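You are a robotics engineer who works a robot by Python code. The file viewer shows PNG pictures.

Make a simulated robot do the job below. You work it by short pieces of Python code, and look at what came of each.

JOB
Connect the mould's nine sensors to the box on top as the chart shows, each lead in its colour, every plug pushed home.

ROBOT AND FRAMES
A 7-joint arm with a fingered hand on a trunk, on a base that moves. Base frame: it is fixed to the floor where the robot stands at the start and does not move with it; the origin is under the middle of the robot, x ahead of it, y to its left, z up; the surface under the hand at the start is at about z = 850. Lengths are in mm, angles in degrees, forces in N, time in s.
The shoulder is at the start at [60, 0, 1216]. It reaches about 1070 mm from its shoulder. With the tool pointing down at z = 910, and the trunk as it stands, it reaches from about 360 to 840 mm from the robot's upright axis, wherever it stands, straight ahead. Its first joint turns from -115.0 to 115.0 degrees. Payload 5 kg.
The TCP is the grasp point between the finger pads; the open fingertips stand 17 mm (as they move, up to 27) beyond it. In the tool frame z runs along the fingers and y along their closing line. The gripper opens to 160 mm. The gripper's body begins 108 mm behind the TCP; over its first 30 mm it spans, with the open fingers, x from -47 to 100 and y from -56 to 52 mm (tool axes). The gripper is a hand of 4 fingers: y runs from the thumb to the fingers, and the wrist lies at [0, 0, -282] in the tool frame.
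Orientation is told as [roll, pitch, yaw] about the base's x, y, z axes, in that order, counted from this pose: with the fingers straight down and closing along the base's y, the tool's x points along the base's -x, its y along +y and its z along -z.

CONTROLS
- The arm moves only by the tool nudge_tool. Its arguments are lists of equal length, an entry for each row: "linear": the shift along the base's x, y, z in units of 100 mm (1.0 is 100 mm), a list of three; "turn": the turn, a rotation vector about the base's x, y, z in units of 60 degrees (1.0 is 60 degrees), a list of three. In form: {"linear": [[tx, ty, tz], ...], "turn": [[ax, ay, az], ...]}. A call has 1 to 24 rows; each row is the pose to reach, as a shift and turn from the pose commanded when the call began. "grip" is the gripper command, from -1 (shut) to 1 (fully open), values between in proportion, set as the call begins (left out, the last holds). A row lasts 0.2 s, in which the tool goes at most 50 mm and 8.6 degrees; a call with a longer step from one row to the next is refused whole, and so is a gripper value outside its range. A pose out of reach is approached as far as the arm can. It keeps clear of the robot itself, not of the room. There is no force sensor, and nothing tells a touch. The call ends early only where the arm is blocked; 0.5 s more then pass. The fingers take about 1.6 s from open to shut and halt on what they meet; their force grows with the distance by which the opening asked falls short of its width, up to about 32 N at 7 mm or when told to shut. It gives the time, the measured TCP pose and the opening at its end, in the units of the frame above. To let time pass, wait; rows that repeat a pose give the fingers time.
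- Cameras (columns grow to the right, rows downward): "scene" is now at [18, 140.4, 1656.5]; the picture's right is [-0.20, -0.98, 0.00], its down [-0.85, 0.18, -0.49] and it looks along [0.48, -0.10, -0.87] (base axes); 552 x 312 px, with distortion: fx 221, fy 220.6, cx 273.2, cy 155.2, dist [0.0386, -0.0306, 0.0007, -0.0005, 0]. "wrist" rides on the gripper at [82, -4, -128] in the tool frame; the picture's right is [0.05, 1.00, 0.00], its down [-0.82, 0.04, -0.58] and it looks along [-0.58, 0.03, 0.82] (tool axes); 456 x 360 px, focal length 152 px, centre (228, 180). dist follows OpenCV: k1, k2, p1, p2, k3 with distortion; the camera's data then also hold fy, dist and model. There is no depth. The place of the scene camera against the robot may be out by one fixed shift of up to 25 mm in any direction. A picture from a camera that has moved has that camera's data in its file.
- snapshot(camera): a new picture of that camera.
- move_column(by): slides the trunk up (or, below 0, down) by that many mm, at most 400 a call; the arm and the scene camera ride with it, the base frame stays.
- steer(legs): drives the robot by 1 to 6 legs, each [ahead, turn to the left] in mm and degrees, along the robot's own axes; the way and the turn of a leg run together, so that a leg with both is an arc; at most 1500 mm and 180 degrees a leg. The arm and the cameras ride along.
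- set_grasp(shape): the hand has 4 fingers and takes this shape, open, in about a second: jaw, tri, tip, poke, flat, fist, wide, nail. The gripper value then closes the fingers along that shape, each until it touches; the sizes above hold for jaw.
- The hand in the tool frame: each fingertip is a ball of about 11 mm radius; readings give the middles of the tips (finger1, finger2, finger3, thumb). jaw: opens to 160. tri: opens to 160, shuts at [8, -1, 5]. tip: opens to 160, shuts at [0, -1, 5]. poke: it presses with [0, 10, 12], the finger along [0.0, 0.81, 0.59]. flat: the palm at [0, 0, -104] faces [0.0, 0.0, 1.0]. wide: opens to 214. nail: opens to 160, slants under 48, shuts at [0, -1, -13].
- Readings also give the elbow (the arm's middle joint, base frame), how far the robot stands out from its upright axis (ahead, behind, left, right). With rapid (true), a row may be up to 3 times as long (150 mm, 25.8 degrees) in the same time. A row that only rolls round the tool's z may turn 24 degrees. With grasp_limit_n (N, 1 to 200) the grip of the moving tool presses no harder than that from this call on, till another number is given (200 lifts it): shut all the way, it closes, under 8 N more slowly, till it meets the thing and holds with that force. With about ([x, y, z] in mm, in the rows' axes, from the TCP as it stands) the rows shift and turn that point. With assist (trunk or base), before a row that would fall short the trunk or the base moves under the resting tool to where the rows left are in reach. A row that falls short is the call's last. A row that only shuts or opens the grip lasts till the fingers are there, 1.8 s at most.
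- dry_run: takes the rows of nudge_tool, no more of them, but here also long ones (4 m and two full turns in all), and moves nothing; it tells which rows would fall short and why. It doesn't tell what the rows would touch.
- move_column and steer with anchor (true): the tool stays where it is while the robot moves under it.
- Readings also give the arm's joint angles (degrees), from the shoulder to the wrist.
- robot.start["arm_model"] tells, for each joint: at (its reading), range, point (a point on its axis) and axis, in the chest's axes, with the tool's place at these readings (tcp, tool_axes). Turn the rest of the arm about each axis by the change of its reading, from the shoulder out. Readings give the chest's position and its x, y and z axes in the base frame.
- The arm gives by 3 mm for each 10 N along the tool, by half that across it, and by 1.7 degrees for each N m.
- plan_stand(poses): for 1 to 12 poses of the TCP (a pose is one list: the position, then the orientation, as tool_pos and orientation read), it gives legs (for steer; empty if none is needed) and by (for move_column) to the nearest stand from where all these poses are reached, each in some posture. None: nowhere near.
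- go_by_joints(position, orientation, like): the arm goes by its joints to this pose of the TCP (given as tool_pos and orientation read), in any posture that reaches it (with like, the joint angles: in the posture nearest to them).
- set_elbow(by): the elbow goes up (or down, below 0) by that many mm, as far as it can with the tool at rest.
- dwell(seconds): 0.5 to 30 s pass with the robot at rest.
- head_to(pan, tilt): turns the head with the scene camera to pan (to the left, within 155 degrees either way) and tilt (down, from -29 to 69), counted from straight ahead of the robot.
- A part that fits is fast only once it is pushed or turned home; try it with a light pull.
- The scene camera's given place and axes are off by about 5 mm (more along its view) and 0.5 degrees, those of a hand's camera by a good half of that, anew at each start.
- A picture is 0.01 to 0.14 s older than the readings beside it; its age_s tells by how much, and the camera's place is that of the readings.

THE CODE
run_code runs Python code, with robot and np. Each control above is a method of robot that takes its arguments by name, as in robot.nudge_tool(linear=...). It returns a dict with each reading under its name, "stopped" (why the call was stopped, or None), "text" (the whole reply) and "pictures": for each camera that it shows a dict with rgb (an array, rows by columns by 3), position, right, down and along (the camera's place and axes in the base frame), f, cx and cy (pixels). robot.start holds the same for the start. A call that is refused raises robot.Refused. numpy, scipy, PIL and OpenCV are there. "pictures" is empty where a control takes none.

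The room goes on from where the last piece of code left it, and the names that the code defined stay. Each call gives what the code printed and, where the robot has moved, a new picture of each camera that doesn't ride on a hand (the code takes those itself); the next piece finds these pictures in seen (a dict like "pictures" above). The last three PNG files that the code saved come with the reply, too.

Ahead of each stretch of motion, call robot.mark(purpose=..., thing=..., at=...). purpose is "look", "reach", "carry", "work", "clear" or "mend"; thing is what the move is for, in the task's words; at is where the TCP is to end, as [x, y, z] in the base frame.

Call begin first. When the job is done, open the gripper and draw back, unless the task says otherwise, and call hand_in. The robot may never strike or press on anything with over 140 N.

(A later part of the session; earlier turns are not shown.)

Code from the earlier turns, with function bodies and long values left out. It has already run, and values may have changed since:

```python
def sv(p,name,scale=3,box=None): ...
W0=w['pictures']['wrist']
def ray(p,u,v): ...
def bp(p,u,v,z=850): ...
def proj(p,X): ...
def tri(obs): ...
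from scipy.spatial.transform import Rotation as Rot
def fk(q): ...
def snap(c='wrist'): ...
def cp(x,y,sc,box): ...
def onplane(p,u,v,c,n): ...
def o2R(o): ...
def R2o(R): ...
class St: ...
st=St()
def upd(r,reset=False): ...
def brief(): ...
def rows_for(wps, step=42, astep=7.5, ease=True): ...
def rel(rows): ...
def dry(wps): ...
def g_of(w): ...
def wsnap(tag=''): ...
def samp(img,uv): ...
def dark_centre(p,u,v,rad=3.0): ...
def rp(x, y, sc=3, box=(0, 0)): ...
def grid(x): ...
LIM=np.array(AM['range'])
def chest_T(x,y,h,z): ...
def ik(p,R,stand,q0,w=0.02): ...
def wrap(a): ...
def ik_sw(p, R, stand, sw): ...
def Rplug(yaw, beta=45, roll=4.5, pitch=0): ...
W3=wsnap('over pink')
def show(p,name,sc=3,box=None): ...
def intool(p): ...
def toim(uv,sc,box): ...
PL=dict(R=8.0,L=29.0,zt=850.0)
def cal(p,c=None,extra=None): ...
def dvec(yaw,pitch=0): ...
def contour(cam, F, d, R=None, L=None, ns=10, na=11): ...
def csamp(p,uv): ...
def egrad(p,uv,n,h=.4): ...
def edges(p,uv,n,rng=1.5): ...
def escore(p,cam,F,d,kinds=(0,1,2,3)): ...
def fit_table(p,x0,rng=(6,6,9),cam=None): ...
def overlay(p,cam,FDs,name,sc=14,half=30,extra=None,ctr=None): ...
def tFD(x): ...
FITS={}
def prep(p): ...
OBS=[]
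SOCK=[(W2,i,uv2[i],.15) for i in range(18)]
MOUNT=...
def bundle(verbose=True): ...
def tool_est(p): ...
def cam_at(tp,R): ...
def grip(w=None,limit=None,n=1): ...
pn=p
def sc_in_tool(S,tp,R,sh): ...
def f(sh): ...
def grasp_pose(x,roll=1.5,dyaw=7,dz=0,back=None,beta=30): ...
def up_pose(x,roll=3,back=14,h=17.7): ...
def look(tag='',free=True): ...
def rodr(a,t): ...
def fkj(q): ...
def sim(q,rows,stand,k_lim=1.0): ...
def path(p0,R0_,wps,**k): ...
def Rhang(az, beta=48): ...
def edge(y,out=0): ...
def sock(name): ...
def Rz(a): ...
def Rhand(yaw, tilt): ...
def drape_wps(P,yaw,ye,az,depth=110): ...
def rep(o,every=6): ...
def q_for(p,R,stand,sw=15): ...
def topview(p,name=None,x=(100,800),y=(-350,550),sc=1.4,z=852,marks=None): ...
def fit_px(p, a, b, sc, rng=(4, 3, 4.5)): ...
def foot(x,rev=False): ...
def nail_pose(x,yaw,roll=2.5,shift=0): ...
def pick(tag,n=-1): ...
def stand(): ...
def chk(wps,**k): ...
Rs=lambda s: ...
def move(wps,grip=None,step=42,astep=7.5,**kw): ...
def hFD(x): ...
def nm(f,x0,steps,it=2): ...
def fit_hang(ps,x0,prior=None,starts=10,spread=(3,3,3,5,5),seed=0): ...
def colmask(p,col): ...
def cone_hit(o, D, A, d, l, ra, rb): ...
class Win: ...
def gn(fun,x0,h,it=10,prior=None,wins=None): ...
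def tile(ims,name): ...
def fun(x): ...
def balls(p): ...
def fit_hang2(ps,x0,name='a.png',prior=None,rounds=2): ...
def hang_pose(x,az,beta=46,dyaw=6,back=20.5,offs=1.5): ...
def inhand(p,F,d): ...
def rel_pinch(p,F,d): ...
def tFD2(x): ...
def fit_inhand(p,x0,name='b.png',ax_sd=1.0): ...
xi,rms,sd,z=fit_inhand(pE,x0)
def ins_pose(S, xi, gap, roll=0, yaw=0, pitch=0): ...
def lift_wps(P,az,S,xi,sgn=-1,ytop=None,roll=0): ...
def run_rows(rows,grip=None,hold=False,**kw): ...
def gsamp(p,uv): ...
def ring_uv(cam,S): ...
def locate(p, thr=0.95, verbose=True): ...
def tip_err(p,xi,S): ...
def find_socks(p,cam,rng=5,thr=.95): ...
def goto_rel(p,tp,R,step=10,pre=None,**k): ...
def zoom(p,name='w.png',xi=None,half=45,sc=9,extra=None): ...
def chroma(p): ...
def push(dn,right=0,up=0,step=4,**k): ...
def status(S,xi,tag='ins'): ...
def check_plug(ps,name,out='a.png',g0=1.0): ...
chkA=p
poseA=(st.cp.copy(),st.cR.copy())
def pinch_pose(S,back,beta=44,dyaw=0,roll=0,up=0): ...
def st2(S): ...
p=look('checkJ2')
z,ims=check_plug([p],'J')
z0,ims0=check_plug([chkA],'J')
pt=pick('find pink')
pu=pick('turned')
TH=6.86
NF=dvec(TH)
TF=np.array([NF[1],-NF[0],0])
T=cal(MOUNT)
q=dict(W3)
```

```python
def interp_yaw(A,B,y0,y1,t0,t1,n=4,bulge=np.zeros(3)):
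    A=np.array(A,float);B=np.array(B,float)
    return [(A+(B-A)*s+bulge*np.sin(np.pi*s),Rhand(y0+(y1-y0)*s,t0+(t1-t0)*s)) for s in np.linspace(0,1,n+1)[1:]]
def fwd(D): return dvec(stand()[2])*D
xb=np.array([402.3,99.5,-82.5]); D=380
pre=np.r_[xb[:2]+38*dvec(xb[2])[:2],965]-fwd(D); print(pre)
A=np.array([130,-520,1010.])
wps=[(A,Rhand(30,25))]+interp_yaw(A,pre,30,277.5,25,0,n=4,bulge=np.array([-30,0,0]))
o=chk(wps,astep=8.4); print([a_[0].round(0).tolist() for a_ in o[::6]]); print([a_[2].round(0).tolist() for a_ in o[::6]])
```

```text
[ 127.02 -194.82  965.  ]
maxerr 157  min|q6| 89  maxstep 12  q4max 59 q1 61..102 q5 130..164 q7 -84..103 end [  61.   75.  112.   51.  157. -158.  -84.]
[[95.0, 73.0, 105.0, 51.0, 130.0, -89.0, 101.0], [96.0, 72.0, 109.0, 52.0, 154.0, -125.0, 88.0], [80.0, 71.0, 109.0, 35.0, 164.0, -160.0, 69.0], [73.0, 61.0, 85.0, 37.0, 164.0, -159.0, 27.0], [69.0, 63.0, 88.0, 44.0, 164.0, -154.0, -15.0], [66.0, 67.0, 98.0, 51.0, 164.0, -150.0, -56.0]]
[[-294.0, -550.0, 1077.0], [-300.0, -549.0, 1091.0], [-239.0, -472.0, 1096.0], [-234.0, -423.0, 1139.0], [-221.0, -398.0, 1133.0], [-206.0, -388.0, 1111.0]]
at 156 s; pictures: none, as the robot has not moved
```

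```python
def flip(q): q=q.copy(); q[4]=wrap(q[4]+180); q[5]=-q[5]; q[6]=wrap(q[6]+180); return q
S_=stand(); print(S_)
for nm_,P,R in [('prepick',pre,Rhand(277.5,0)),('pick',pre-[0,0,115],Rhand(277.5,0)),('drape',[150,100,540],Rhang(20)),('top',[170,0,1420],Rplug(15,85,0)),('H',*ins_pose(sock('H'),xi,0)),('A',*ins_pose(sock('A'),xi,0))]:
    print('%8s'%nm_,' | '.join(' '.join('%4d'%v for v in flip(ik_sw(P,R,S_,sw)[0])[[0,4,5,6]]) for sw in(0,20,40,60,80)))
q0=np.array(st.r['joint angles']); A=np.array([130,-520,1010.])
o=sim(q0,rows_for([(A,Rhand(13,42))]),S_); qa=o[-1][0]; print(qa)
qb=q_for(pre,Rhand(277.5,0),S_,sw=0); print(qb)
c,Rc=chest_T(*S_)
for s in np.linspace(0,1,9): print((c+Rc@fkj(qa+(qb-qa)*s)[0]).round(0))
```

```text
(-591.0, -320.5, np.float64(42.48334672606216), 956.4)
 prepick   35 -180  -87  179 |   47  161  -89 -171 |   56  143  -93 -164 |   61  126  -99 -158 |   63  109 -106 -154
    pick   35 -180  -72  179 |   50  159  -74 -169 |   61  140  -79 -159 |   67  122  -87 -152 |   69  106  -97 -148
   drape   11   35  -13   63 |   25   50  -22   32 |   37   51  -32   14 |   46   47  -42    0 |   52   40  -51  -12
     top   17  148  -19  121 |   58  114  -27  139 |   69   93  -38  144 |   68   77  -49  143 |   64   63  -59  138
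       H   64 -142  -42   33 |   77 -170  -38   46 |   87  159  -39   62 |   93  133  -44   74 |   95  111  -53   81
       A   41 -156  -22   59 |   63  155  -22   94 |   77  120  -31  116 |   83   99  -43  123 |   84   84  -56  124
[112.    85.51 122.13  85.63 118.3  -96.44 123.66]
[ 32.99  41.31  -4.88  50.8  -30.68 106.67 -35.69]
[ 130. -520. 1010.]
[ 250. -455.  976.]
[ 339. -377.  967.]
[ 384. -272.  971.]
[ 376. -156.  958.]
[324. -77. 918.]
[254. -71. 881.]
[ 189. -126.  891.]
[ 127. -195.  965.]
at 156 s; pictures: none, as the robot has not moved
```

```python
def sim_elbow(q,stand,by):
    c,Rc=chest_T(*stand); q=np.array(q,float); p0,R0_,J,ps=fkj(q); z0=ps[3][2]
    for it in range(400):
        p,Rr,J,ps=fkj(q); n=np.linalg.svd(J)[2][-1]; dz=fkj(q+n*.5)[3][3][2]-ps[3][2]
        if abs(dz)<.02 or (ps[3][2]-z0)*np.sign(by)>=abs(by): break
        q2=q+n*np.sign(dz*by)*1.5
        if (q2<LIM[:,0]).any() or (q2>LIM[:,1]).any(): break
        q=sim(q2,[(c+Rc@p0,Rc@R0_)],stand)[-1][0]
        if it>3 and fkj(q)[3][3][2]*np.sign(by)<ps[3][2]*np.sign(by): break
    return q
for A,yaw,tilt in [([120,-450,960],10,70),([120,-450,960],0,85),([110,-400,900],0,75),([140,-450,1000],-10,80)]:
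    o=sim(q0,rows_for([(A,Rhand(yaw,tilt))]),S_); qe=sim_elbow(o[-1][0],S_,400)
    w=interp_yaw(A,pre,yaw,277.5-360,tilt,0,n=3)
    o2=sim(qe,path(A,Rhand(yaw,tilt),w),S_); print(A,yaw,tilt,o[-1][0].round(0),qe.round(0),rep(o2))
rs=np.random.RandomState(0); res=[]
for k in range(150):
    A=np.array([rs.uniform(60,170),rs.uniform(-520,-250),rs.uniform(900,1080)]); yaw=rs.uniform(-60,70); tilt=rs.uniform(40,100)
    w=[(A,Rhand(yaw,tilt))]+interp_yaw(A,pre,yaw,277.5-360,tilt,0,n=2); rows=rows_for(w)
    o=sim(q0,rows,S_); Q=np.array([a_[0] for a_ in o]); E=max(a_[1] for a_ in o)
    if E<2 and Q[-1,5]>0: res.append((len(rows),A.round(0),round(yaw),round(tilt),rep(o)))
for r_ in sorted(res,key=lambda t:t[0])[:8]: print(r_)
```

```text
[120, -450, 960] 10 70 [112. 122. 131. 118.  78. -83. 126.] [112. 122. 131. 118.  78. -83. 126.] maxerr 290  min|q6| 61  maxstep 48  q4max 119 q1 28..112 q5 76..164 q7 140..172 end [  28.   69.   62.    2.  164. -164.  172.]
[120, -450, 960] 0 85 [112. 136. 127. 126.  48. -70. 129.] [112. 136. 127. 126.  48. -70. 129.] maxerr 777  min|q6| 80  maxstep 20  q4max 147 q1 -45..111 q5 -12..57 q7 145..172 end [ -45.  141.  147.  147.  -12. -164.  172.]
[110, -400, 900] 0 75 [112. 134. 120. 130.  50. -82. 140.] [112. 134. 120. 130.  50. -82. 140.] maxerr 879  min|q6| 92  maxstep 25  q4max 147 q1 -63..111 q5 -26..59 q7 161..172 end [ -62.  150.  147.  147.  -26. -164.  172.]
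[140, -450, 1000] -10 80 [112. 112. 118. 123.  47. -82. 160.] [112. 112. 118. 123.  47. -82. 160.] maxerr 702  min|q6| 96  maxstep 22  q4max 128 q1 -31..107 q5 -19..56 q7 172..172 end [ -31.  138.  147.  128.  -19. -164.  172.]
at 156 s; pictures: none, as the robot has not moved
```

```python
q1_=sim_elbow(q0,S_,400); print(q1_.round(0),(c+Rc@fkj(q1_)[3][3]).round(0))
res=[]
for k in range(200):
    A=np.array([rs.uniform(60,220),rs.uniform(-560,-200),rs.uniform(900,1150)]); yaw=rs.uniform(-40,70); tilt=rs.uniform(40,100)
    w=[(A,Rhand(yaw,tilt))]; o=sim(q1_,rows_for(w),S_)
    if max(a_[1] for a_ in o)>2: continue
    for el in(0,400):
        qe=sim_elbow(o[-1][0],S_,el) if el else o[-1][0]
        rows=path(A,w[0][1],interp_yaw(A,pre,yaw,277.5-360,tilt,0,n=2)); o2=sim(qe,rows,S_); E=max(a_[1] for a_ in o2)
        if E<2 and o2[-1][0][5]>0: res.append((len(rows)+len(o),el,A.round(0),round(yaw),round(tilt),qe.round(0),rep(o2)))
print(len(res))
for r_ in sorted(res,key=lambda t:(t[1],t[0]))[:10]: print(r_)
```

```text
[ 91.  58.  65.  47. 163. -66.  84.] [-295. -507. 1147.]
0
at 156 s; pictures: none, as the robot has not moved
```

```python
FACE=sock('E')
def sweep(qa,qb,stand):
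    c,Rc=chest_T(*stand); P=[];worst=-999
    for s in np.linspace(0,1,25):
        p_,R_,_,_=fkj(qa+(qb-qa)*s); p_=c+Rc@p_; R_=Rc@R_; P.append(p_)
        worst=max(worst,max((p_+R_@v-FACE)@NF for v in np.array([[0,0,17],[40,135,0],[-40,135,0],[100,0,-130],[0,-70,-40]])))
    P=np.array(P); d=P[-1]-P[0]; t=np.clip((P-P[0])@d/(d@d),0,1); dev=np.linalg.norm(P-P[0]-t[:,None]*d,axis=1).max()
    return 'dev %.0f nearest to face %.0f zmin %.0f'%(dev,-worst,P[:,2].min())
for A in ([120,-520,1010],[40,-520,1020]):
  qa=sim(q0,rows_for([(A,Rhand(13,42))]),S_)[-1][0]; print(A,qa.round(0))
  for B,tilt in (([-50,-260,1000],0),([30,-260,1000],0),([-100,-350,1000],0),([0,-350,950],-15)):
    qb=sim([45,20,0,95,-15,80,-30],[(np.array(B,float),Rhand(277.5,tilt))]*4,S_)[-1][0]; print('  ',B,qb.round(0),sweep(qa,qb,S_))
```

```text
[120, -520, 1010] [ 112.   88.  125.   88.  118. -100.  126.]
   [-50, -260, 1000] [ 41.  10.   1.  93. -28.  92. -32.] dev 367 nearest to face -37 zmin 915
   [30, -260, 1000] [ 41.  22.   0.  76. -30.  98. -35.] dev 320 nearest to face -84 zmin 912
   [-100, -350, 1000] [ 49.   3.  -3. 101. -27.  90. -43.] dev 402 nearest to face -22 zmin 909
   [0, -350, 950] [ 57.  23.  -0.  84. -14.  95. -54.] dev 334 nearest to face -60 zmin 882
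[40, -520, 1020] [ 112.   99.  140.  100.  122. -123.  141.]
   [-50, -260, 1000] [ 41.  10.   1.  93. -28.  92. -32.] dev 379 nearest to face -8 zmin 883
   [30, -260, 1000] [ 41.  22.   0.  76. -30.  98. -35.] dev 342 nearest to face -62 zmin 881
   [-100, -350, 1000] [ 49.   3.  -3. 101. -27.  90. -43.] dev 436 nearest to face 5 zmin 875
   [0, -350, 950] [ 57.  23.  -0.  84. -14.  95. -54.] dev 351 nearest to face -45 zmin 852
at 156 s; pictures: none, as the robot has not moved
```

```python
A=np.array([190,-535,1020.]); qa=sim(q0,rows_for([(A,st.cR)]),S_)[-1][0]; print(qa.round(0))
def sweep2(qa,qb,stand):
    s=sweep(qa,qb,stand).split(); return float(s[1]),float(s[5]),float(s[7])
res=[]
for k in range(400):
    qb=np.array([rs.uniform(45,70),rs.uniform(15,45),rs.uniform(-5,15),rs.uniform(70,110),rs.uniform(-20,40),rs.uniform(20,60),rs.uniform(40,150)])
    dv,cl,zm=sweep2(qa,qb,S_); pb,Rb,_,_=fkj(qb); pb=c+Rc@pb; Rb=Rc@Rb
    if dv<110 and cl>60 and zm>930 and pb[2]<1100:
        rows=path(pb,Rb,[(pre,Rhand(277.5,0))]); o=sim(qb,rows,S_)
        if max(a_[1] for a_ in o)<1: res.append((len(rows),dv,cl,zm,qb.round(0),pb.round(0),R2o(Rb).round(0),o[-1][0].round(0)))
for r_ in sorted(res,key=lambda t:t[0]+t[1]/10)[:8]: print(r_)
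```

```text
[108.  73. 107.  70. 127. -82. 110.]
at 156 s; pictures: none, as the robot has not moved
```

```python
res=[]
for k in range(3000):
    qb=np.array([rs.uniform(45,85),rs.uniform(5,50),rs.uniform(-5,30),rs.uniform(70,120),rs.uniform(-40,90),rs.uniform(15,70),rs.uniform(20,165)])
    dv,cl,zm=sweep2(qa,qb,S_); pb,Rb,_,_=fkj(qb); pb=c+Rc@pb; Rb=Rc@Rb
    if cl>40 and zm>900: res.append((dv,cl,zm,qb,pb,Rb))
print(len(res)); res.sort(key=lambda t:t[0])
for dv,cl,zm,qb,pb,Rb in res[:14]:
    rows=path(pb,Rb,[(pre,Rhand(277.5,0))]); o=sim(qb,rows,S_)
    print(dv,cl,zm,qb.round(0),pb.round(0),R2o(Rb).round(0),len(rows),rep(o))
```

```text
9
83.0 42.0 985.0 [78.  7. -2. 92. 90. 21. 75.] [ 102. -664. 1275.] [-83.   2.  71.] 22 maxerr 335  min|q6| 1  maxstep 47  q4max 99 q1 -15..74 q5 103..164 q7 46..172 end [  21.   72.   71.    2.  164. -164.  172.]
90.0 52.0 956.0 [ 85.   8.  -4. 108.  65.  35.  30.] [  14. -663. 1051.] [-46.  42. 111.] 21 maxerr 0  min|q6| 38  maxstep 6  q4max 108 q1 41..85 q5 -42..61 q7 -31..25 end [ 41.  42.  12.  51. -42. 107. -31.]
91.0 45.0 964.0 [ 83.   9.  -5. 105.  63.  38.  70.] [  28. -656. 1070.] [-60.  10.  86.] 24 maxerr 457  min|q6| 7  maxstep 48  q4max 114 q1 -17..80 q5 -76..66 q7 80..172 end [ 15.  67. -98.  26. -76. 164. 169.]
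99.0 43.0 978.0 [ 85.  13.  -2.  90.  72.  21. 107.] [  67. -760. 1194.] [-73. -13.  60.] 19 maxerr 473  min|q6| 9  maxstep 42  q4max 97 q1 1..75 q5 -75..75 q7 131..172 end [  15.   68. -103.   26.  -75.  164.  165.]
100.0 42.0 960.0 [ 81.  14.  -5.  94.  65.  16. 120.] [  60. -763. 1130.] [-67. -15.  53.] 19 maxerr 464  min|q6| 11  maxstep 37  q4max 98 q1 5..64 q5 -76..73 q7 149..172 end [ 16.  67. -99.  26. -76. 164. 168.]
128.0 43.0 1004.0 [80. 10. -4. 81. 28. 15. 35.] [  57. -768. 1299.] [  56.   67. -157.] 18 maxerr 0  min|q6| 19  maxstep 9  q4max 90 q1 43..84 q5 -45..31 q7 -29..25 end [ 43.  42.  16.  51. -45. 107. -29.]
128.0 53.0 937.0 [ 80.   7.   4. 115.  81.  26.  51.] [  60. -560. 1024.] [-59.  17.  93.] 24 maxerr 0  min|q6| 31  maxstep 6  q4max 114 q1 42..81 q5 -43..78 q7 -30..46 end [ 42.  42.  14.  51. -43. 107. -30.]
142.0 47.0 904.0 [ 79.  14.  10. 115.  63.  17.  91.] [  69. -514.  915.] [-48.   1.  85.] 23 maxerr 436  min|q6| 9  maxstep 31  q4max 117 q1 -15..72 q5 -75..62 q7 107..172 end [ 17.  65. -89.  24. -75. 164. 172.]
144.0 52.0 936.0 [ 81.   9.  17. 119.  79.  17.  59.] [  81. -450.  963.] [-52.  16. 101.] 23 maxerr 0  min|q6| 21  maxstep 6  q4max 118 q1 45..81 q5 -48..73 q7 -28..56 end [ 45.  42.  21.  51. -48. 108. -28.]
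at 156 s; pictures: none, as the robot has not moved
```

```python
robot.mark(purpose='reach',thing='black lead, first plug',at=[407,62,965])
move([(np.array([180,-538,1025.]),st.cR)]); brief()
qb=np.array([85,8,-4,108,65,35,30.]); c,Rc=chest_T(*stand()); pb,Rb,_,_=fkj(qb); pb=c+Rc@pb; Rb=Rc@Rb
print(sweep(np.array(st.r['joint angles']),qb,stand()))
r=robot.go_by_joints(position=[float(v) for v in pb],orientation=[float(v) for v in R2o(Rb)],like=[float(v) for v in qb]); upd(r,True); brief(); print(r['chest position'])
wps=[(pre,Rhand(277.5,0))]; o=chk(wps); print(dry(wps))
```

```text
t 157.5 pos [178.3, -537.1, 1022.7] ori [0.1, -42.1, 12.7] w 25.5 cmd-meas [ 1.7 -0.9  2.3] q [109.9, 72.1, 106.5, 72.1, 128.4, -81.1, 110.1] stop None
dev 94 nearest to face 64 zmin 951
t 162.5 pos [11.3, -669.0, 1053.9] ori [-46.9, 42.1, 109.2] w 25.5 cmd-meas [0. 0. 0.] q [87.9, 7.9, -0.8, 108.0, 64.7, 34.3, 30.7] stop None
[-590.7, -321.1, 955.5]
maxerr 0  min|q6| 38  maxstep 6  q4max 108 q1 42..88 q5 -43..62 q7 -30..26 end [ 42.  42.  14.  51. -43. 107. -30.]
every row is in reach
fingertips at the last pose, as now bent (base frame): [[246.0, -147.0, 980.0], [149.0, -191.0, 959.0], [255.0, -206.0, 980.0], [101.0, -197.0, 961.0]]
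at 162 s; pictures: scene
```

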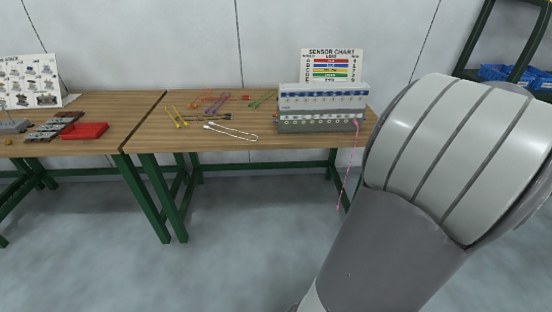

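```python
HP=np.array([[0,25,5,12],[0,-27,4,13],[30,123,-13,13],[-30,123,-13,13],[30,85,-60,16],[-30,85,-60,16],[0,-62,-48,18],[0,55,-50,15],[91,-2,-143,22],[-52,0,-143,20],[0,0,-140,56],[0,0,-220,48],[0,0,-282,55]],float)
def clear(p,R):
    X=p+HP[:,:3]@R.T; s=(X-FACE)@NF; t=(X-FACE)@TF
    dm=np.linalg.norm(np.maximum(0,np.c_[np.maximum(-s,s-165),abs(t)-np.where(X[:,2]<925,228,203),X[:,2]-1075]),axis=1)-HP[:,3]
    dt=np.linalg.norm(np.maximum(0,np.c_[-84-s,np.maximum(X[:,2]-850,808-X[:,2])]),axis=1)-HP[:,3]
    return dm.min(),dt.min()
def chk(wps,D=0,**k):
    rows=rows_for(wps,**k); o=sim(st.r['joint angles'],rows,stand()); cl=[clear(*r_) for r_ in rows]
    if D: cl+=[clear(rows[-1][0]+fwd(D*s),rows[-1][1]) for s in np.linspace(0,1,15)]
    cl=np.array(cl); print(len(rows),'rows',rep(o) if len(o)>1 else '','clear mould %.0f table %.0f'%tuple(cl.min(0))); return o
def drive(D,turn=0):
    r=robot.steer(legs=[[D,turn]]); upd(r,True); print('drive',r['stopped'],r['chest position'],round(stand()[2],1),r['tool_pos'],'w',r['width']); return r
pre=np.array([100,-120,960.]); wps=[(pre,Rhand(277.5,0))]; o=chk(wps,D=380)
move(wps); brief(); drive(380)
upd(robot.set_grasp(shape='nail'))
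p=look('field'); topview(p,'a.png',x=(150,650),y=(-150,450),sc=1.8);
```

```text
21 rows maxerr 0  min|q6| 37  maxstep 7  q4max 109 q1 38..88 q5 -44..62 q7 -20..26 end [ 38.  39.  18.  56. -44. 104. -20.] clear mould 45 table 93
t 167.1 pos [99.6, -117.7, 960.1] ori [-0.2, -0.2, -82.1] w 25.5 cmd-meas [ 0.4 -2.3 -0.1] q [35.2, 39.3, 13.8, 55.5, -41.7, 104.5, -22.2] stop None
drive None [-304.6, -59.7, 954.9] 42.2 [386.2, 139.1, 961.0] w 25.5
at 170 s; pictures: scene, a.png
```

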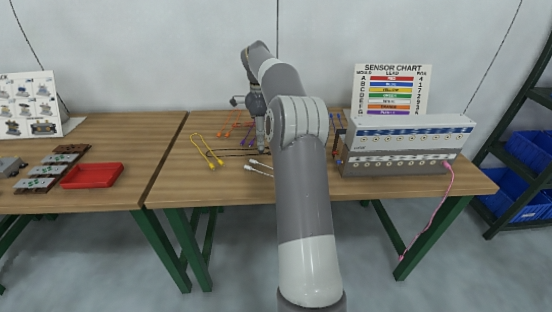

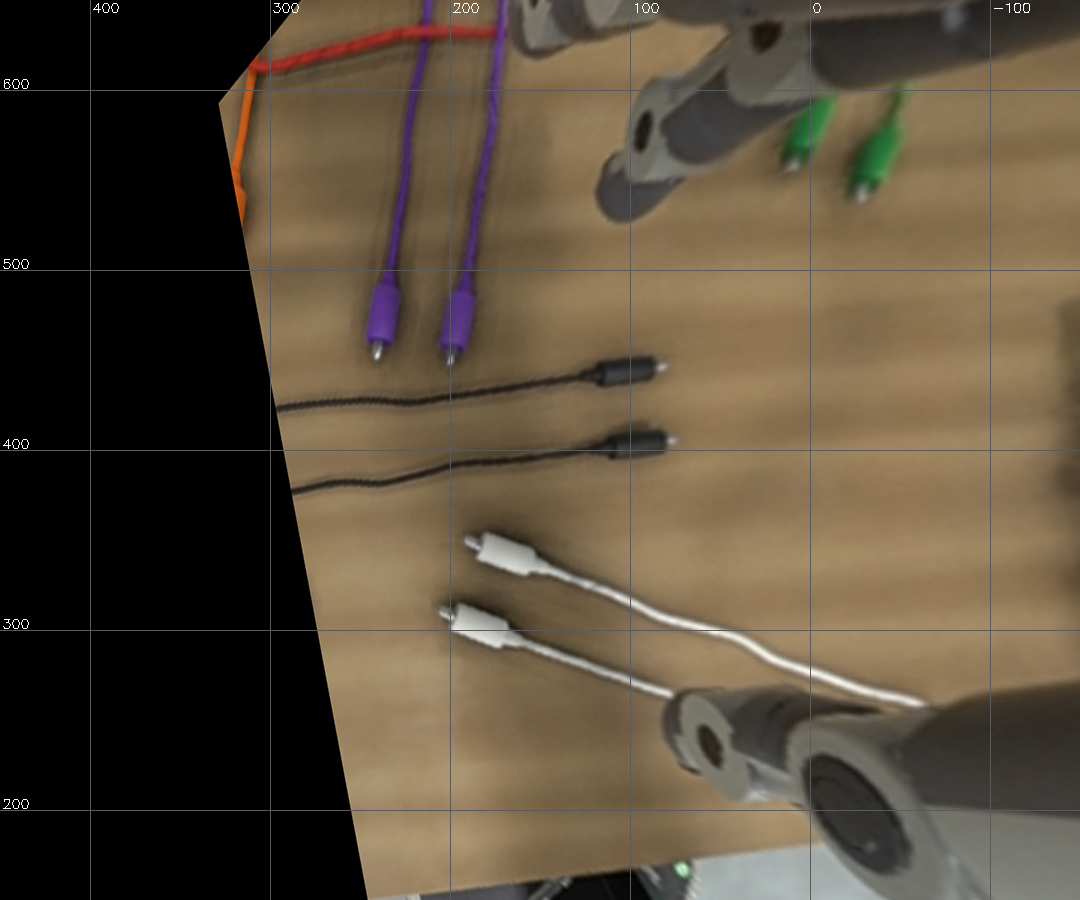

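```python
def fit_tab(p,x0,rng=(6,6,4.5)):
    x,s=fit_table(p,x0,rng=rng,cam=p['cam']); w=Win(p,p['cam'],*tFD(x),ss=3,pad=3)
    x,rms,sd=gn(lambda x:w.res(*tFD(x)).ravel(),x,[.3,.3,1.2],it=5); return x
NCTR=proj(cal(MOUNT),[0,-1.5,-8])[0]
def nzoom(p,half=55,sc=4): return overlay(p,p['cam'],[],None,sc=sc,half=half,ctr=NCTR)
def nail_approach(p,x,thing,ahead=44,rev=False,roll=2.5):
    yaw=x[2]+(180 if rev else 0); gp,gR=nail_pose(x,yaw,roll); d=dvec(x[2]); off=st.cp-p['meas']
    robot.mark(purpose='reach',thing=thing,at=list(gp))
    rows=rows_for([(gp+off+d*ahead+[0,0,24],gR)]); 
    if len(rows)<8: rows=rows_for([(gp+off+d*ahead+[0,0,24],gR)],step=np.linalg.norm(gp+off+d*ahead+[0,0,24]-st.cp)/7.9)
    run_rows(rows,grip=g_of(27),grasp_limit_n=200); p=look('above'); x=fit_tab(p,x,(4,3,4.5)); print('plug',x,'w',st.r['width'])
    return p,x
def nail_down(p,x,ahead=44,rev=False,roll=2.5):
    yaw=x[2]+(180 if rev else 0); gp,gR=nail_pose(x,yaw,roll); d=dvec(x[2]); off=st.cp-p['meas']
    w=[(gp+off+d*ahead+[0,0,1.5],gR,12),(gp+off+[0,0,1.],gR,11),(gp+off+[0,0,-1.5],gR)] if ahead else [(gp+off+[0,0,4],gR,12),(gp+off+[0,0,-1.5],gR)]
    move(w); p=look('down'); print('at',p['meas']-gp,'lag',st.cp-off-p['meas'],p['tips'],'dR',np.degrees(Rot.from_matrix(p['eR']@st.cR.T).as_rotvec()))
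    return p
def nail_lift(thing):
    grip(limit=5); p1=look('shut'); w1=st.r['width']
    robot.mark(purpose='carry',thing=thing,at=list(st.cp+[0,0,24]))
    move([(st.cp+[0,0,24],st.cR)],step=8); p=look('lift'); print('w',w1,st.r['width'],p['tips']); return p1,p
xb=fit_tab(p,[404,96,-84]); print(xb)
p,xb=nail_approach(p,xb,'black lead, first plug'); i0=overlay(p,p['cam'],[tFD(xb)],None,sc=4,half=55)
p=nail_down(p,xb); tile([i0,nzoom(p,70,5)],'a.png')
```

```text
[402.79 100.65 -84.2 ]
plug [402.81  99.47 -83.29] w 43.7
at [0.07 2.   0.44] lag [-0.07 -2.   -1.94] [[29.7, 125.5, -15.4], [-0.3, 24.1, -11.5], [-30.1, 124.4, -15.3], [-0.6, -27.2, -13.8]] dR [-0.26 -0.21 -0.1 ]
at 175 s; pictures: scene, a.png
```

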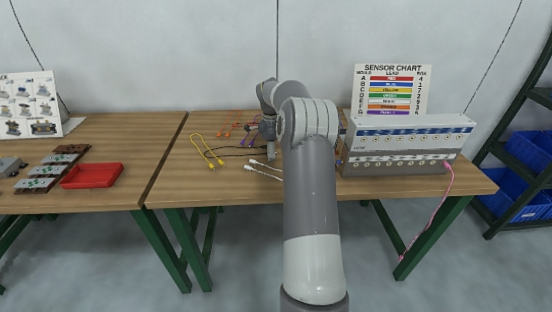

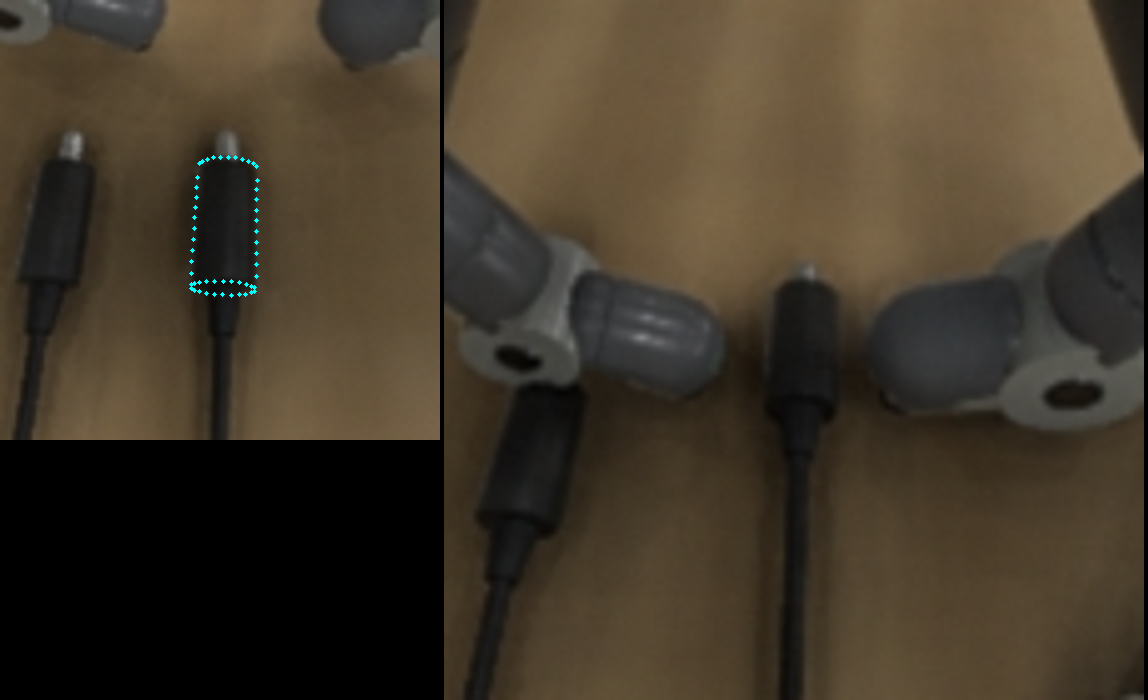

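```python
p1,p=nail_lift('black lead, first plug'); tile([nzoom(p1,45,5),nzoom(p,45,5)],'a.png'); topview(p,'b.png',x=(250,550),y=(0,300),sc=2);
def drape_plan(P,yaw,E,az,depth,rev=False):
    # from P (hand upright, holding) to the plug hanging below the edge point E
    yf=az+180; a=dvec(az); E=np.r_[E,850.]
    B=E-75*a+[0,0,70]
    w=interp_yaw(P,B,yaw,yf,0,-10,n=3)
    w.append((E-70*a+[0,0,-50],Rhand(yf,-38))); w.append((E-22*a+[0,0,-depth],Rhand(yf,-52)))
    return w
def lift_plan(P,az,S,xi,roll=0,ztop=1400,zroll=900,sgn=-1):
    a=dvec(az); R1=Rhang(az,46); zt=R1[:,2]; E=np.r_[edge(P[1]),0]
    A=P-40*a+[0,0,90]; A2=E-100*a; A2[2]=zroll; B=E-70*a; B[2]=zroll+300
    w=[(A,R1),(A2,R1)]
    for s in (.33,.66,1): w.append((A2+(B-A2)*s,Rot.from_rotvec(zt*np.radians(sgn*180*s)).as_matrix()@Rhang(az,46-15*s)))
    top=E-15*a; top[2]=ztop; w.append((top,Rplug(az,82,0),32))
    Q=S-130*NF; Q[2]=1230; w.append((Q,Rplug(TH,70,0),36)); p1,R1=ins_pose(S,xi,85,roll); w.append((p1+[0,0,70],R1)); w.append((*ins_pose(S,xi,35,roll),25))
    return w
def simcycle(q,P,yaw,stand_,ye,az,depth,sk,roll=0,zroll=900):
    w=drape_plan(P,yaw,edge(ye),az,depth); o=sim(q,path(P,Rhand(yaw,0),w),stand_); print('  drape',rep(o))
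    Pg=np.r_[edge(ye),850-depth]; Rg_=Rot.from_rotvec(dvec(az)*np.radians(6)).as_matrix()@Rhang(az,46)
    w2=[(Pg,Rg_)]+lift_plan(Pg,az,sock(sk),xi,roll,zroll=zroll); o2=sim(o[-1][0],path(*w[-1],w2),stand_); print('  lift ',rep(o2),len(o2)); return o2
s=stand()
for D in (380,280):
    s2=(s[0]-fwd(D)[0],s[1]-fwd(D)[1],s[2],s[3]); P=np.r_[st.cp[:2],940]-fwd(D); q=sim(st.r['joint angles'],rows_for([(np.r_[st.cp[:2],940],st.cR)]),s)[-1][0]
    for ye,az,zr in((60,22,900),(60,22,1000),(60,28,950),(60,15,950)):
        print(D,P,ye,az,zr); o2=simcycle(q,P,277,s2,ye,az,300,'H',roll=-15,zroll=zr)
```

```text
w 11.4 9.6 [[30.3, 107.9, -3.2], [-0.1, 13.9, -12.3], [-30.1, 108.6, -3.5], [-0.4, -19.5, -14.2]]
380 [ 122.16 -154.88  940.  ] 60 22 900
  drape maxerr 0  min|q6| 1  maxstep 19  q4max 105 q1 5..37 q5 -38..10 q7 -17..115 end [  5.  67. -13.  95.  10. -37. 115.]
  lift  maxerr 0  min|q6| 0  maxstep 16  q4max 111 q1 6..112 q5 -60..34 q7 -153..117 end [  85.   41.   36.   77.  -28.   29. -125.] 72
380 [ 122.16 -154.88  940.  ] 60 22 1000
  drape maxerr 0  min|q6| 1  maxstep 19  q4max 105 q1 5..37 q5 -38..10 q7 -17..115 end [  5.  67. -13.  95.  10. -37. 115.]
  lift  maxerr 28  min|q6| 2  maxstep 20  q4max 108 q1 6..91 q5 -54..47 q7 -167..117 end [  67.   37.    7.   77.   14.   30. -154.] 74
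380 [ 122.16 -154.88  940.  ] 60 28 950
  drape maxerr 0  min|q6| 1  maxstep 19  q4max 105 q1 19..37 q5 -38..6 q7 -17..95 end [ 22.  66.   5.  95.   6. -37.  95.]
  lift  maxerr 517  min|q6| 1  maxstep 16  q4max 109 q1 3..62 q5 -93..-0 q7 -172..96 end [  48.   91.   26.    2.  -88.  141. -172.] 73
380 [ 122.16 -154.88  940.  ] 60 15 950
  drape maxerr 0  min|q6| 3  maxstep 19  q4max 104 q1 -13..37 q5 -37..10 q7 -16..137 end [-13.  73. -32.  94.  10. -31. 137.]
  lift  maxerr 6  min|q6| 1  maxstep 15  q4max 108 q1 -9..76 q5 -54..52 q7 -172..140 end [  54.   37.  -13.   77.   34.   34. -169.] 73
280 [196.28 -87.75 940.  ] 60 22 900
  drape maxerr 0  min|q6| 0  maxstep 18  q4max 123 q1 13..37 q5 -37..14 q7 -16..110 end [ 13.  61.  -6. 112.  14. -53. 110.]
  lift  maxerr 170  min|q6| 2  maxstep 25  q4max 128 q1 -87..30 q5 -28..51 q7 -172..114 end [ -87.  -18. -147.   91.    3.   24. -152.] 72
280 [196.28 -87.75 940.  ] 60 22 1000
  drape maxerr 0  min|q6| 0  maxstep 18  q4max 123 q1 13..37 q5 -37..14 q7 -16..110 end [ 13.  61.  -6. 112.  14. -53. 110.]
  lift  maxerr 170  min|q6| 2  maxstep 14  q4max 126 q1 -87..20 q5 -31..36 q7 -172..114 end [ -87.  -18. -147.   91.    3.   24. -152.] 74
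280 [196.28 -87.75 940.  ] 60 28 950
  drape maxerr 0  min|q6| 1  maxstep 18  q4max 123 q1 24..39 q5 -37..10 q7 -17..84 end [ 39.  63.  18. 112.   9. -51.  84.]
  lift  maxerr 170  min|q6| 1  maxstep 37  q4max 126 q1 -87..89 q5 -49..57 q7 -172..84 end [ -87.  -18. -147.   91.    3.   24. -152.] 73
280 [196.28 -87.75 940.  ] 60 15 950
  drape maxerr 0  min|q6| 2  maxstep 18  q4max 122 q1 -14..37 q5 -37..16 q7 -16..139 end [-14.  68. -31. 112.  16. -47. 139.]
  lift  maxerr 170  min|q6| 2  maxstep 14  q4max 126 q1 -112..-3 q5 -75..36 q7 -172..144 end [ -87.  -18. -147.   91.    3.   24. -152.] 73
at 178 s; pictures: scene, a.png, b.png
```

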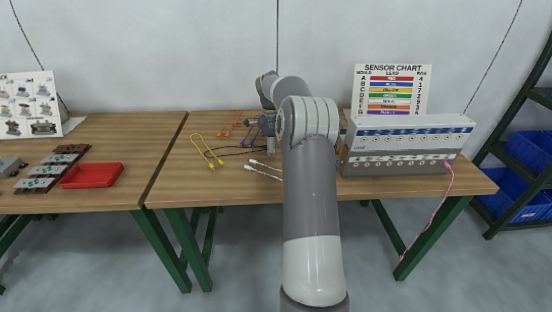

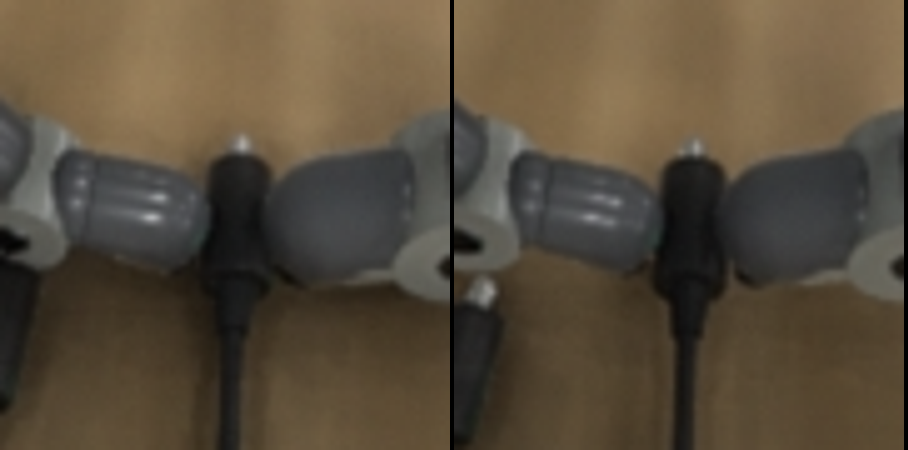

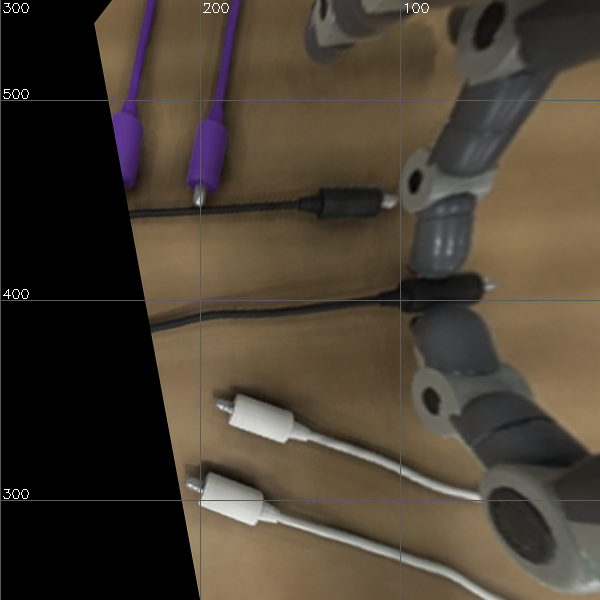

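```python
import inspect, time
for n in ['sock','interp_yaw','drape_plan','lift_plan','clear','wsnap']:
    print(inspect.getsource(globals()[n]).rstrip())
brief(); print(stand())
p=look('now'); show(p,'a.png',3); s=snap('scene'); sv(s,'b.png',3)
print(p['tips'])
```

```text
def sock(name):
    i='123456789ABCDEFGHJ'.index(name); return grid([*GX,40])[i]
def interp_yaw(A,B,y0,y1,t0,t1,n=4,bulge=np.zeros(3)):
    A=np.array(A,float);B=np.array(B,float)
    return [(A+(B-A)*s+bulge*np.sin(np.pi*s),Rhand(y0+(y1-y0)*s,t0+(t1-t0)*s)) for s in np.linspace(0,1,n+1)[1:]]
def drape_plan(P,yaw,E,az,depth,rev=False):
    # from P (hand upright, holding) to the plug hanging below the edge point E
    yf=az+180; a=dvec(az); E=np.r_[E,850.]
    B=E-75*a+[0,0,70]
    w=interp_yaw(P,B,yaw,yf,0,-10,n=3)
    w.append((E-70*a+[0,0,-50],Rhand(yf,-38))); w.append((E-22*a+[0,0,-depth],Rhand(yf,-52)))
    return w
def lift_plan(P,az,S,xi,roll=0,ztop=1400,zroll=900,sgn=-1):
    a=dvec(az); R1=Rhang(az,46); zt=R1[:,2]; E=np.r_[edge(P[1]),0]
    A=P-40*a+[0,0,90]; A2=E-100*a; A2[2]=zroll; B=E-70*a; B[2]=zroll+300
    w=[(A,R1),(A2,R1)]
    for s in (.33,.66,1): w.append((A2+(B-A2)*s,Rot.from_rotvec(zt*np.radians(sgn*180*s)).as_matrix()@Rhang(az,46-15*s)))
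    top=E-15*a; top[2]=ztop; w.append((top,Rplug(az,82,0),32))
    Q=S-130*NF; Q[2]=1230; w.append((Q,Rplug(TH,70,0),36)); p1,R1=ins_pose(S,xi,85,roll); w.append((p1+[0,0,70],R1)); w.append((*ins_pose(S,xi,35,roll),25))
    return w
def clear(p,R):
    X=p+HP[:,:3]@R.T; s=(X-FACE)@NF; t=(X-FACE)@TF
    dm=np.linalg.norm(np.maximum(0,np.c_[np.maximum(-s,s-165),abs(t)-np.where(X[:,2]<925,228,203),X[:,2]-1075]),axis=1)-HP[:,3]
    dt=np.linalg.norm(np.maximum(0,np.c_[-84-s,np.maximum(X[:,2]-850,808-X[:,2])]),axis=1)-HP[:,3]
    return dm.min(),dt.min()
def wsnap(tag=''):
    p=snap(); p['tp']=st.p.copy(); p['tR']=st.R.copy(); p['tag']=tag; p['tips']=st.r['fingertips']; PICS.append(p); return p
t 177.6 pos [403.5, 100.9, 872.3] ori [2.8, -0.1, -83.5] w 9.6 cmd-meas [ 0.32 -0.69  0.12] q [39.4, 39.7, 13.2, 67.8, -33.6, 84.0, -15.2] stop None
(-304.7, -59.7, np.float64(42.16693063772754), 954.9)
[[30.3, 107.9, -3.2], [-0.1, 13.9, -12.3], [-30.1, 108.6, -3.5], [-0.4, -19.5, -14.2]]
at 178 s; pictures: a.png, b.png
```

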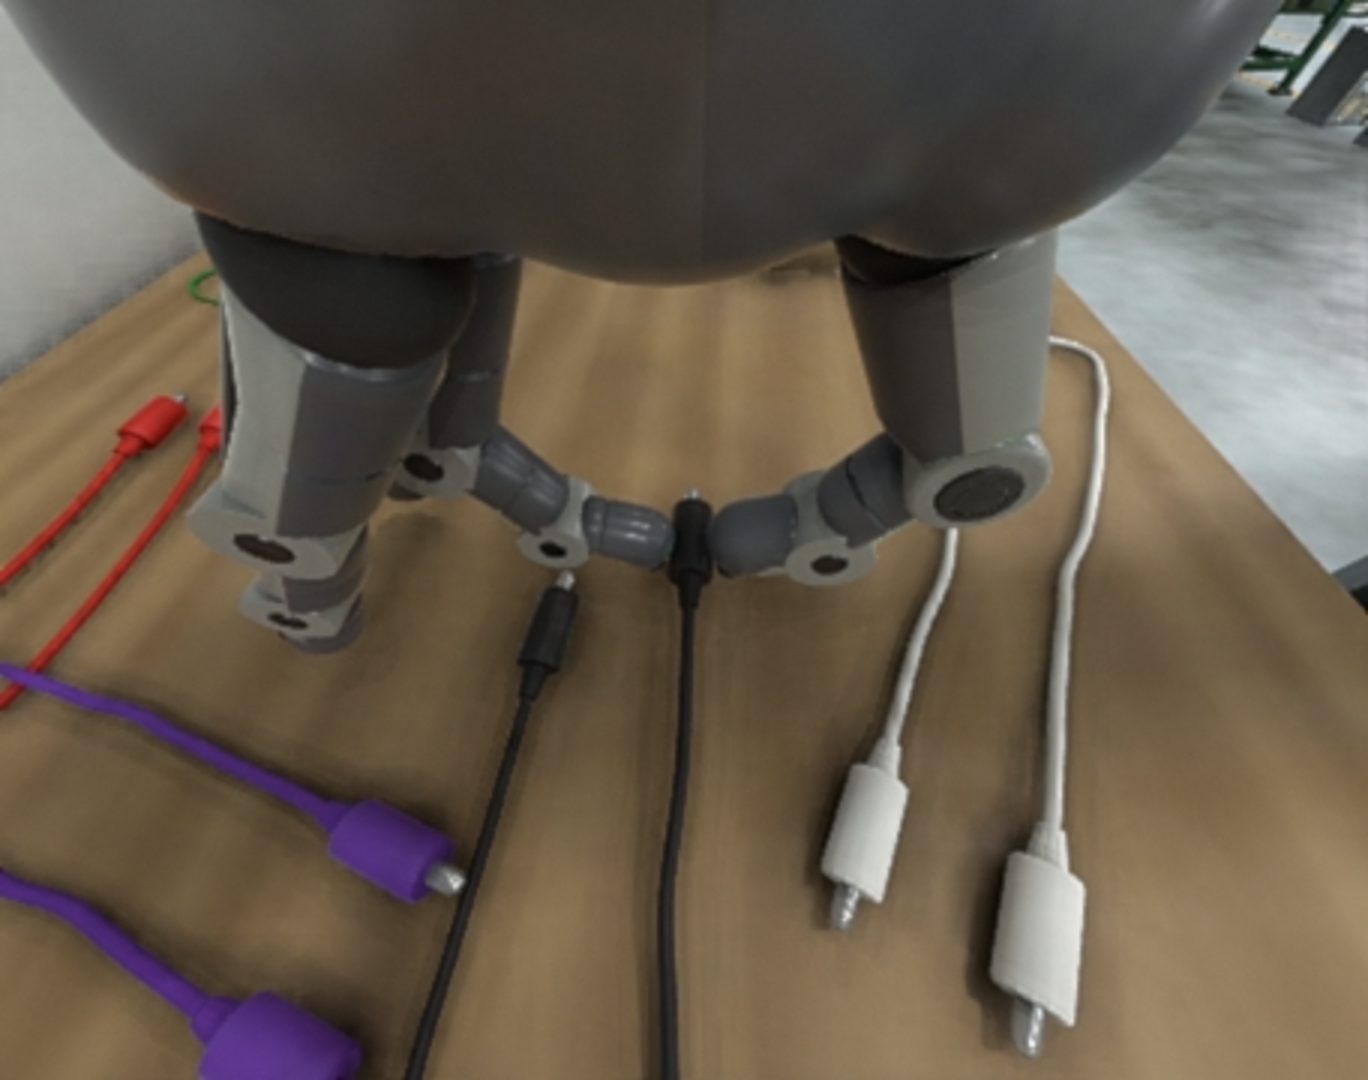

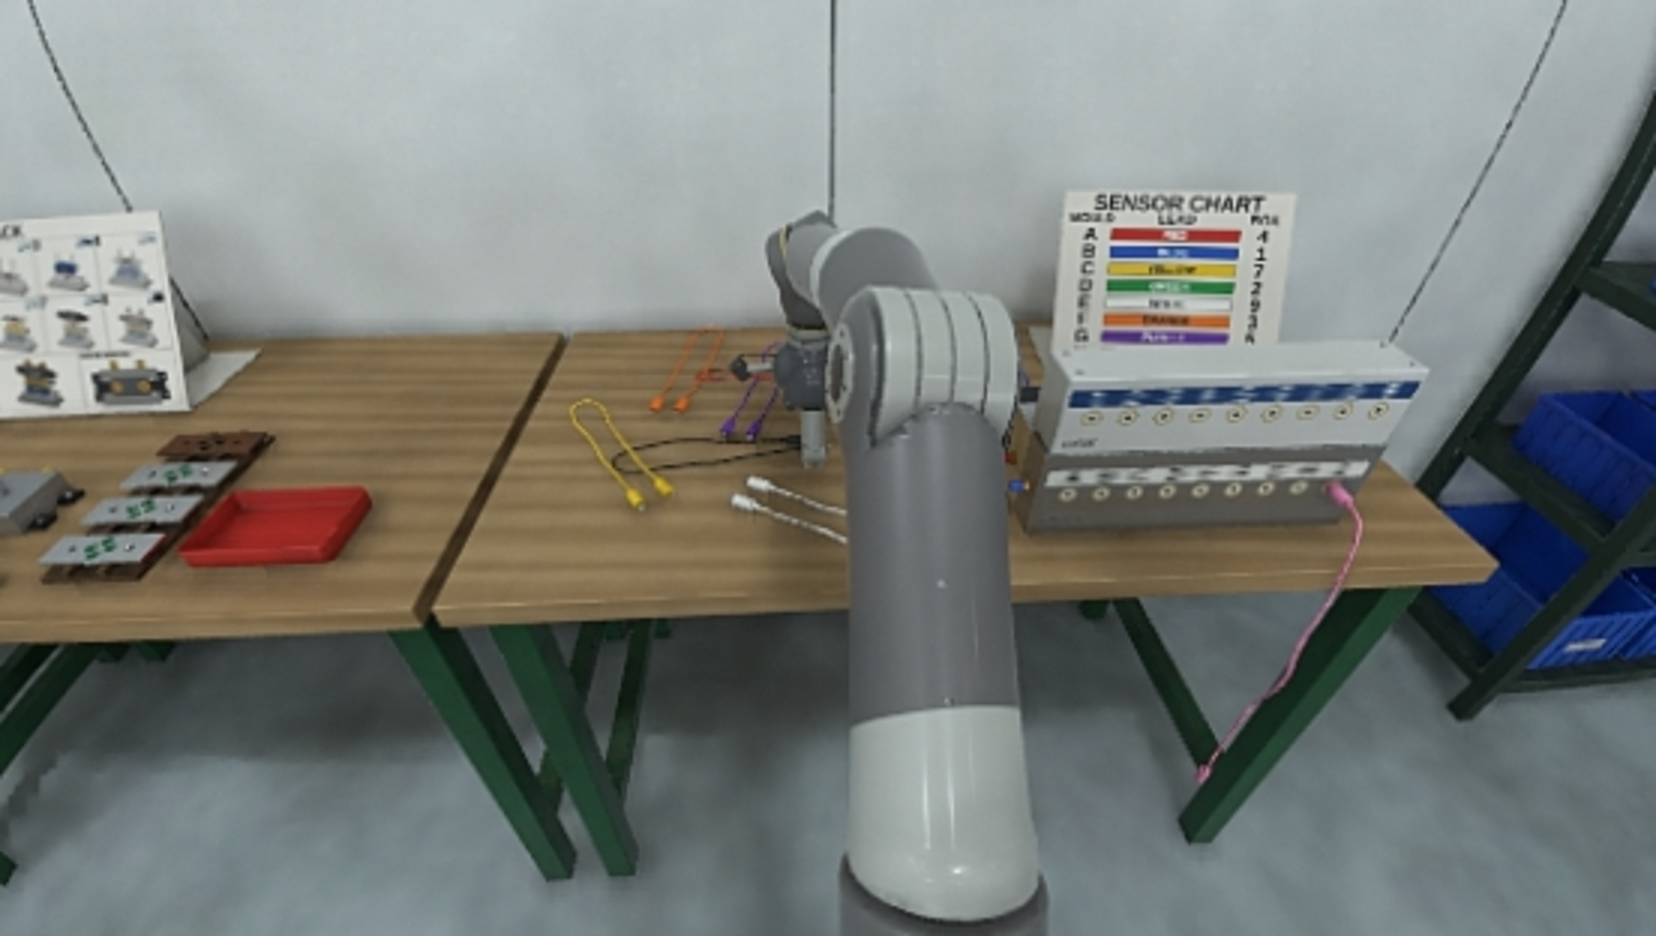

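```python
def after(D):
    s=stand(); f=fwd(D); return (s[0]+f[0],s[1]+f[1],s[2],s[3])
w1=[(st.cp+[-3,10,45],Rhand(272,0),20),([385,205,950],Rhand(238,0))]
o=chk(w1,D=-380)
P=np.array([385,205,950.])+fwd(-380); print(P,after(-380))
o2=simcycle(o[-1][0],P,238,after(-380),60,22,295,'H')
w=drape_plan(P,238,edge(60),22,295); rows=path(P,Rhand(238,0),w); print(np.array([clear(*r) for r in rows]).round(0).T)
topview(s,'a.png',x=(100,850),y=(-350,550))
```

```text
8 rows maxerr 0  min|q6| 88  maxstep 7  q4max 65 q1 26..39 q5 -37..-35 q7 -16..20 end [ 26.  42.   6.  51. -37. 105.  20.] clear mould 69 table 20
[103.35 -50.09 950.  ] (np.float64(-586.3530243515165), np.float64(-314.7913049745993), np.float64(42.16693063772754), 954.9)
  drape maxerr 0  min|q6| 0  maxstep 19  q4max 105 q1 4..25 q5 -34..10 q7 28..115 end [  4.  66. -13.  95.  10. -36. 115.]
  lift  maxerr 0  min|q6| 0  maxstep 16  q4max 111 q1 6..112 q5 -61..34 q7 -153..118 end [  91.   48.   45.   69.  -20.   41. -134.] 72
[[ 90.  96. 104. 113. 124. 136. 119. 120. 121. 122. 118. 115. 112. 109. 106. 104.]
 [ 94.  90.  87.  83.  79.  76.  50.  25.   6.   7.  11.  38.  58.  57.  70.  98.]]
at 178 s; pictures: a.png
```

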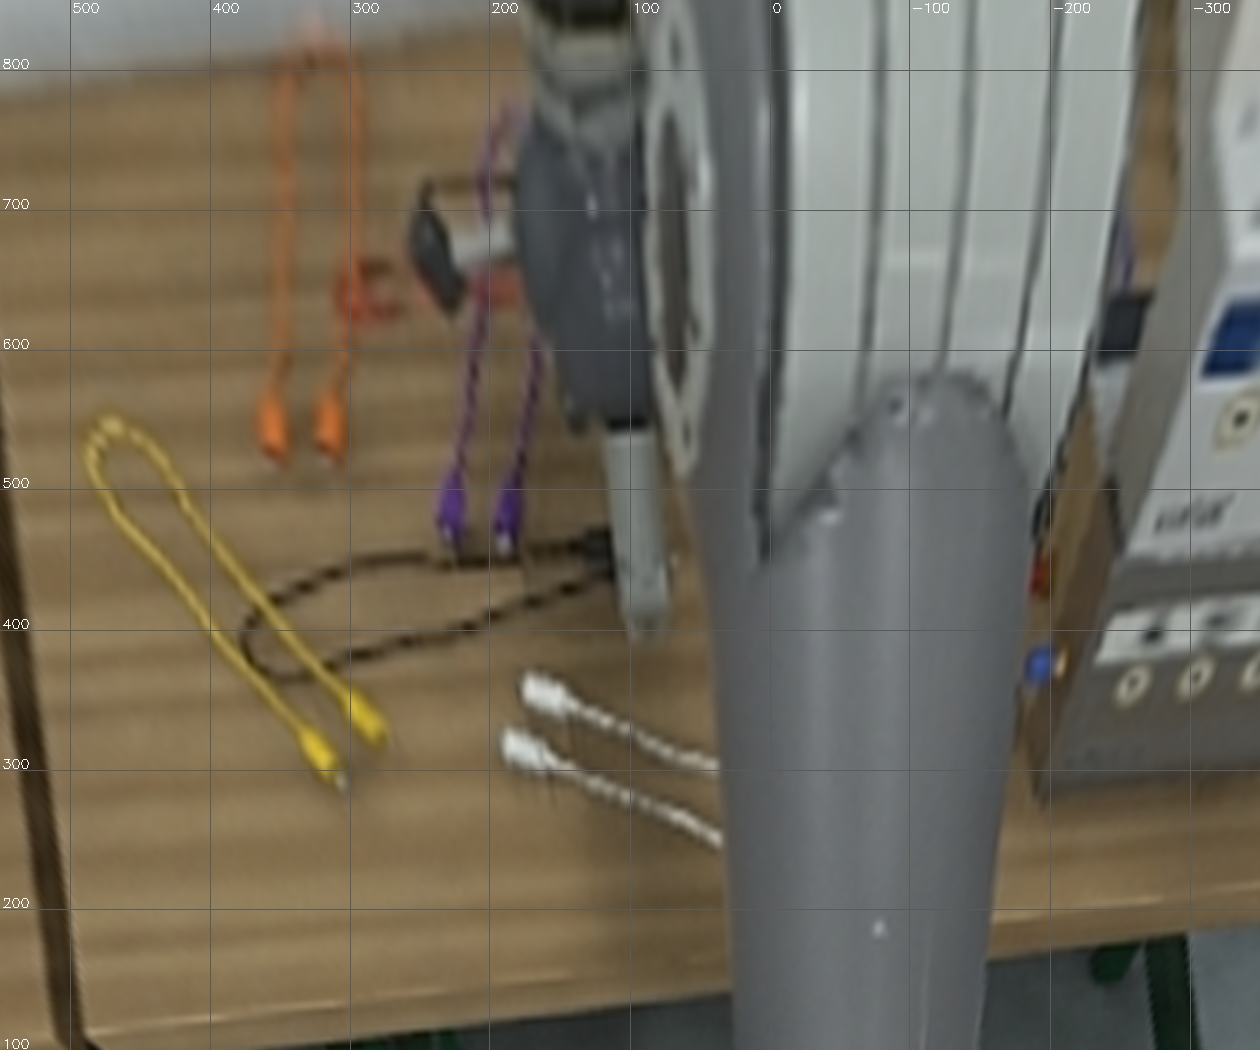

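```python
def drape_plan(P,yaw,E,az,depth,rev=False):
    yf=az+180; a=dvec(az); E=np.r_[E,850.]
    B=E-88*a+[0,0,65]
    w=interp_yaw(P,B,yaw,yf,0,-16,n=2)
    w.append((E-80*a+[0,0,-50],Rhand(yf,-42))); w.append((E-22*a+[0,0,-depth],Rhand(yf,-52)))
    return w
w=drape_plan(P,238,edge(60),22,295); rows=path(P,Rhand(238,0),w); print(np.array([clear(*r) for r in rows]).round(0).T)
robot.mark(purpose='carry',thing='black lead',at=[103,-50,950])
move(w1,hold=True,grasp_limit_n=12); brief()
if not st.bad:
    drive(-380)
    p=look('carry'); show(p,'a.png',2)
```

```text
[[ 91.  97. 106. 117. 129. 143. 127. 128. 129. 129. 124. 119. 114. 110. 107. 104.]
 [ 94.  89.  86.  83.  79.  77.  53.  31.  18.  19.  17.  46.  68.  64.  73.  98.]]
t 179.8 pos [384.7, 205.1, 948.6] ori [0.1, -0.1, -121.9] w 6.8 cmd-meas [ 0.3 -0.1  1.4] q [26.0, 42.4, 6.7, 51.1, -37.8, 105.1, 20.3] stop None
drive None [-585.6, -313.9, 954.9] 42.3 [104.4, -47.8, 949.6] w 7.1
at 183 s; pictures: scene, a.png
```

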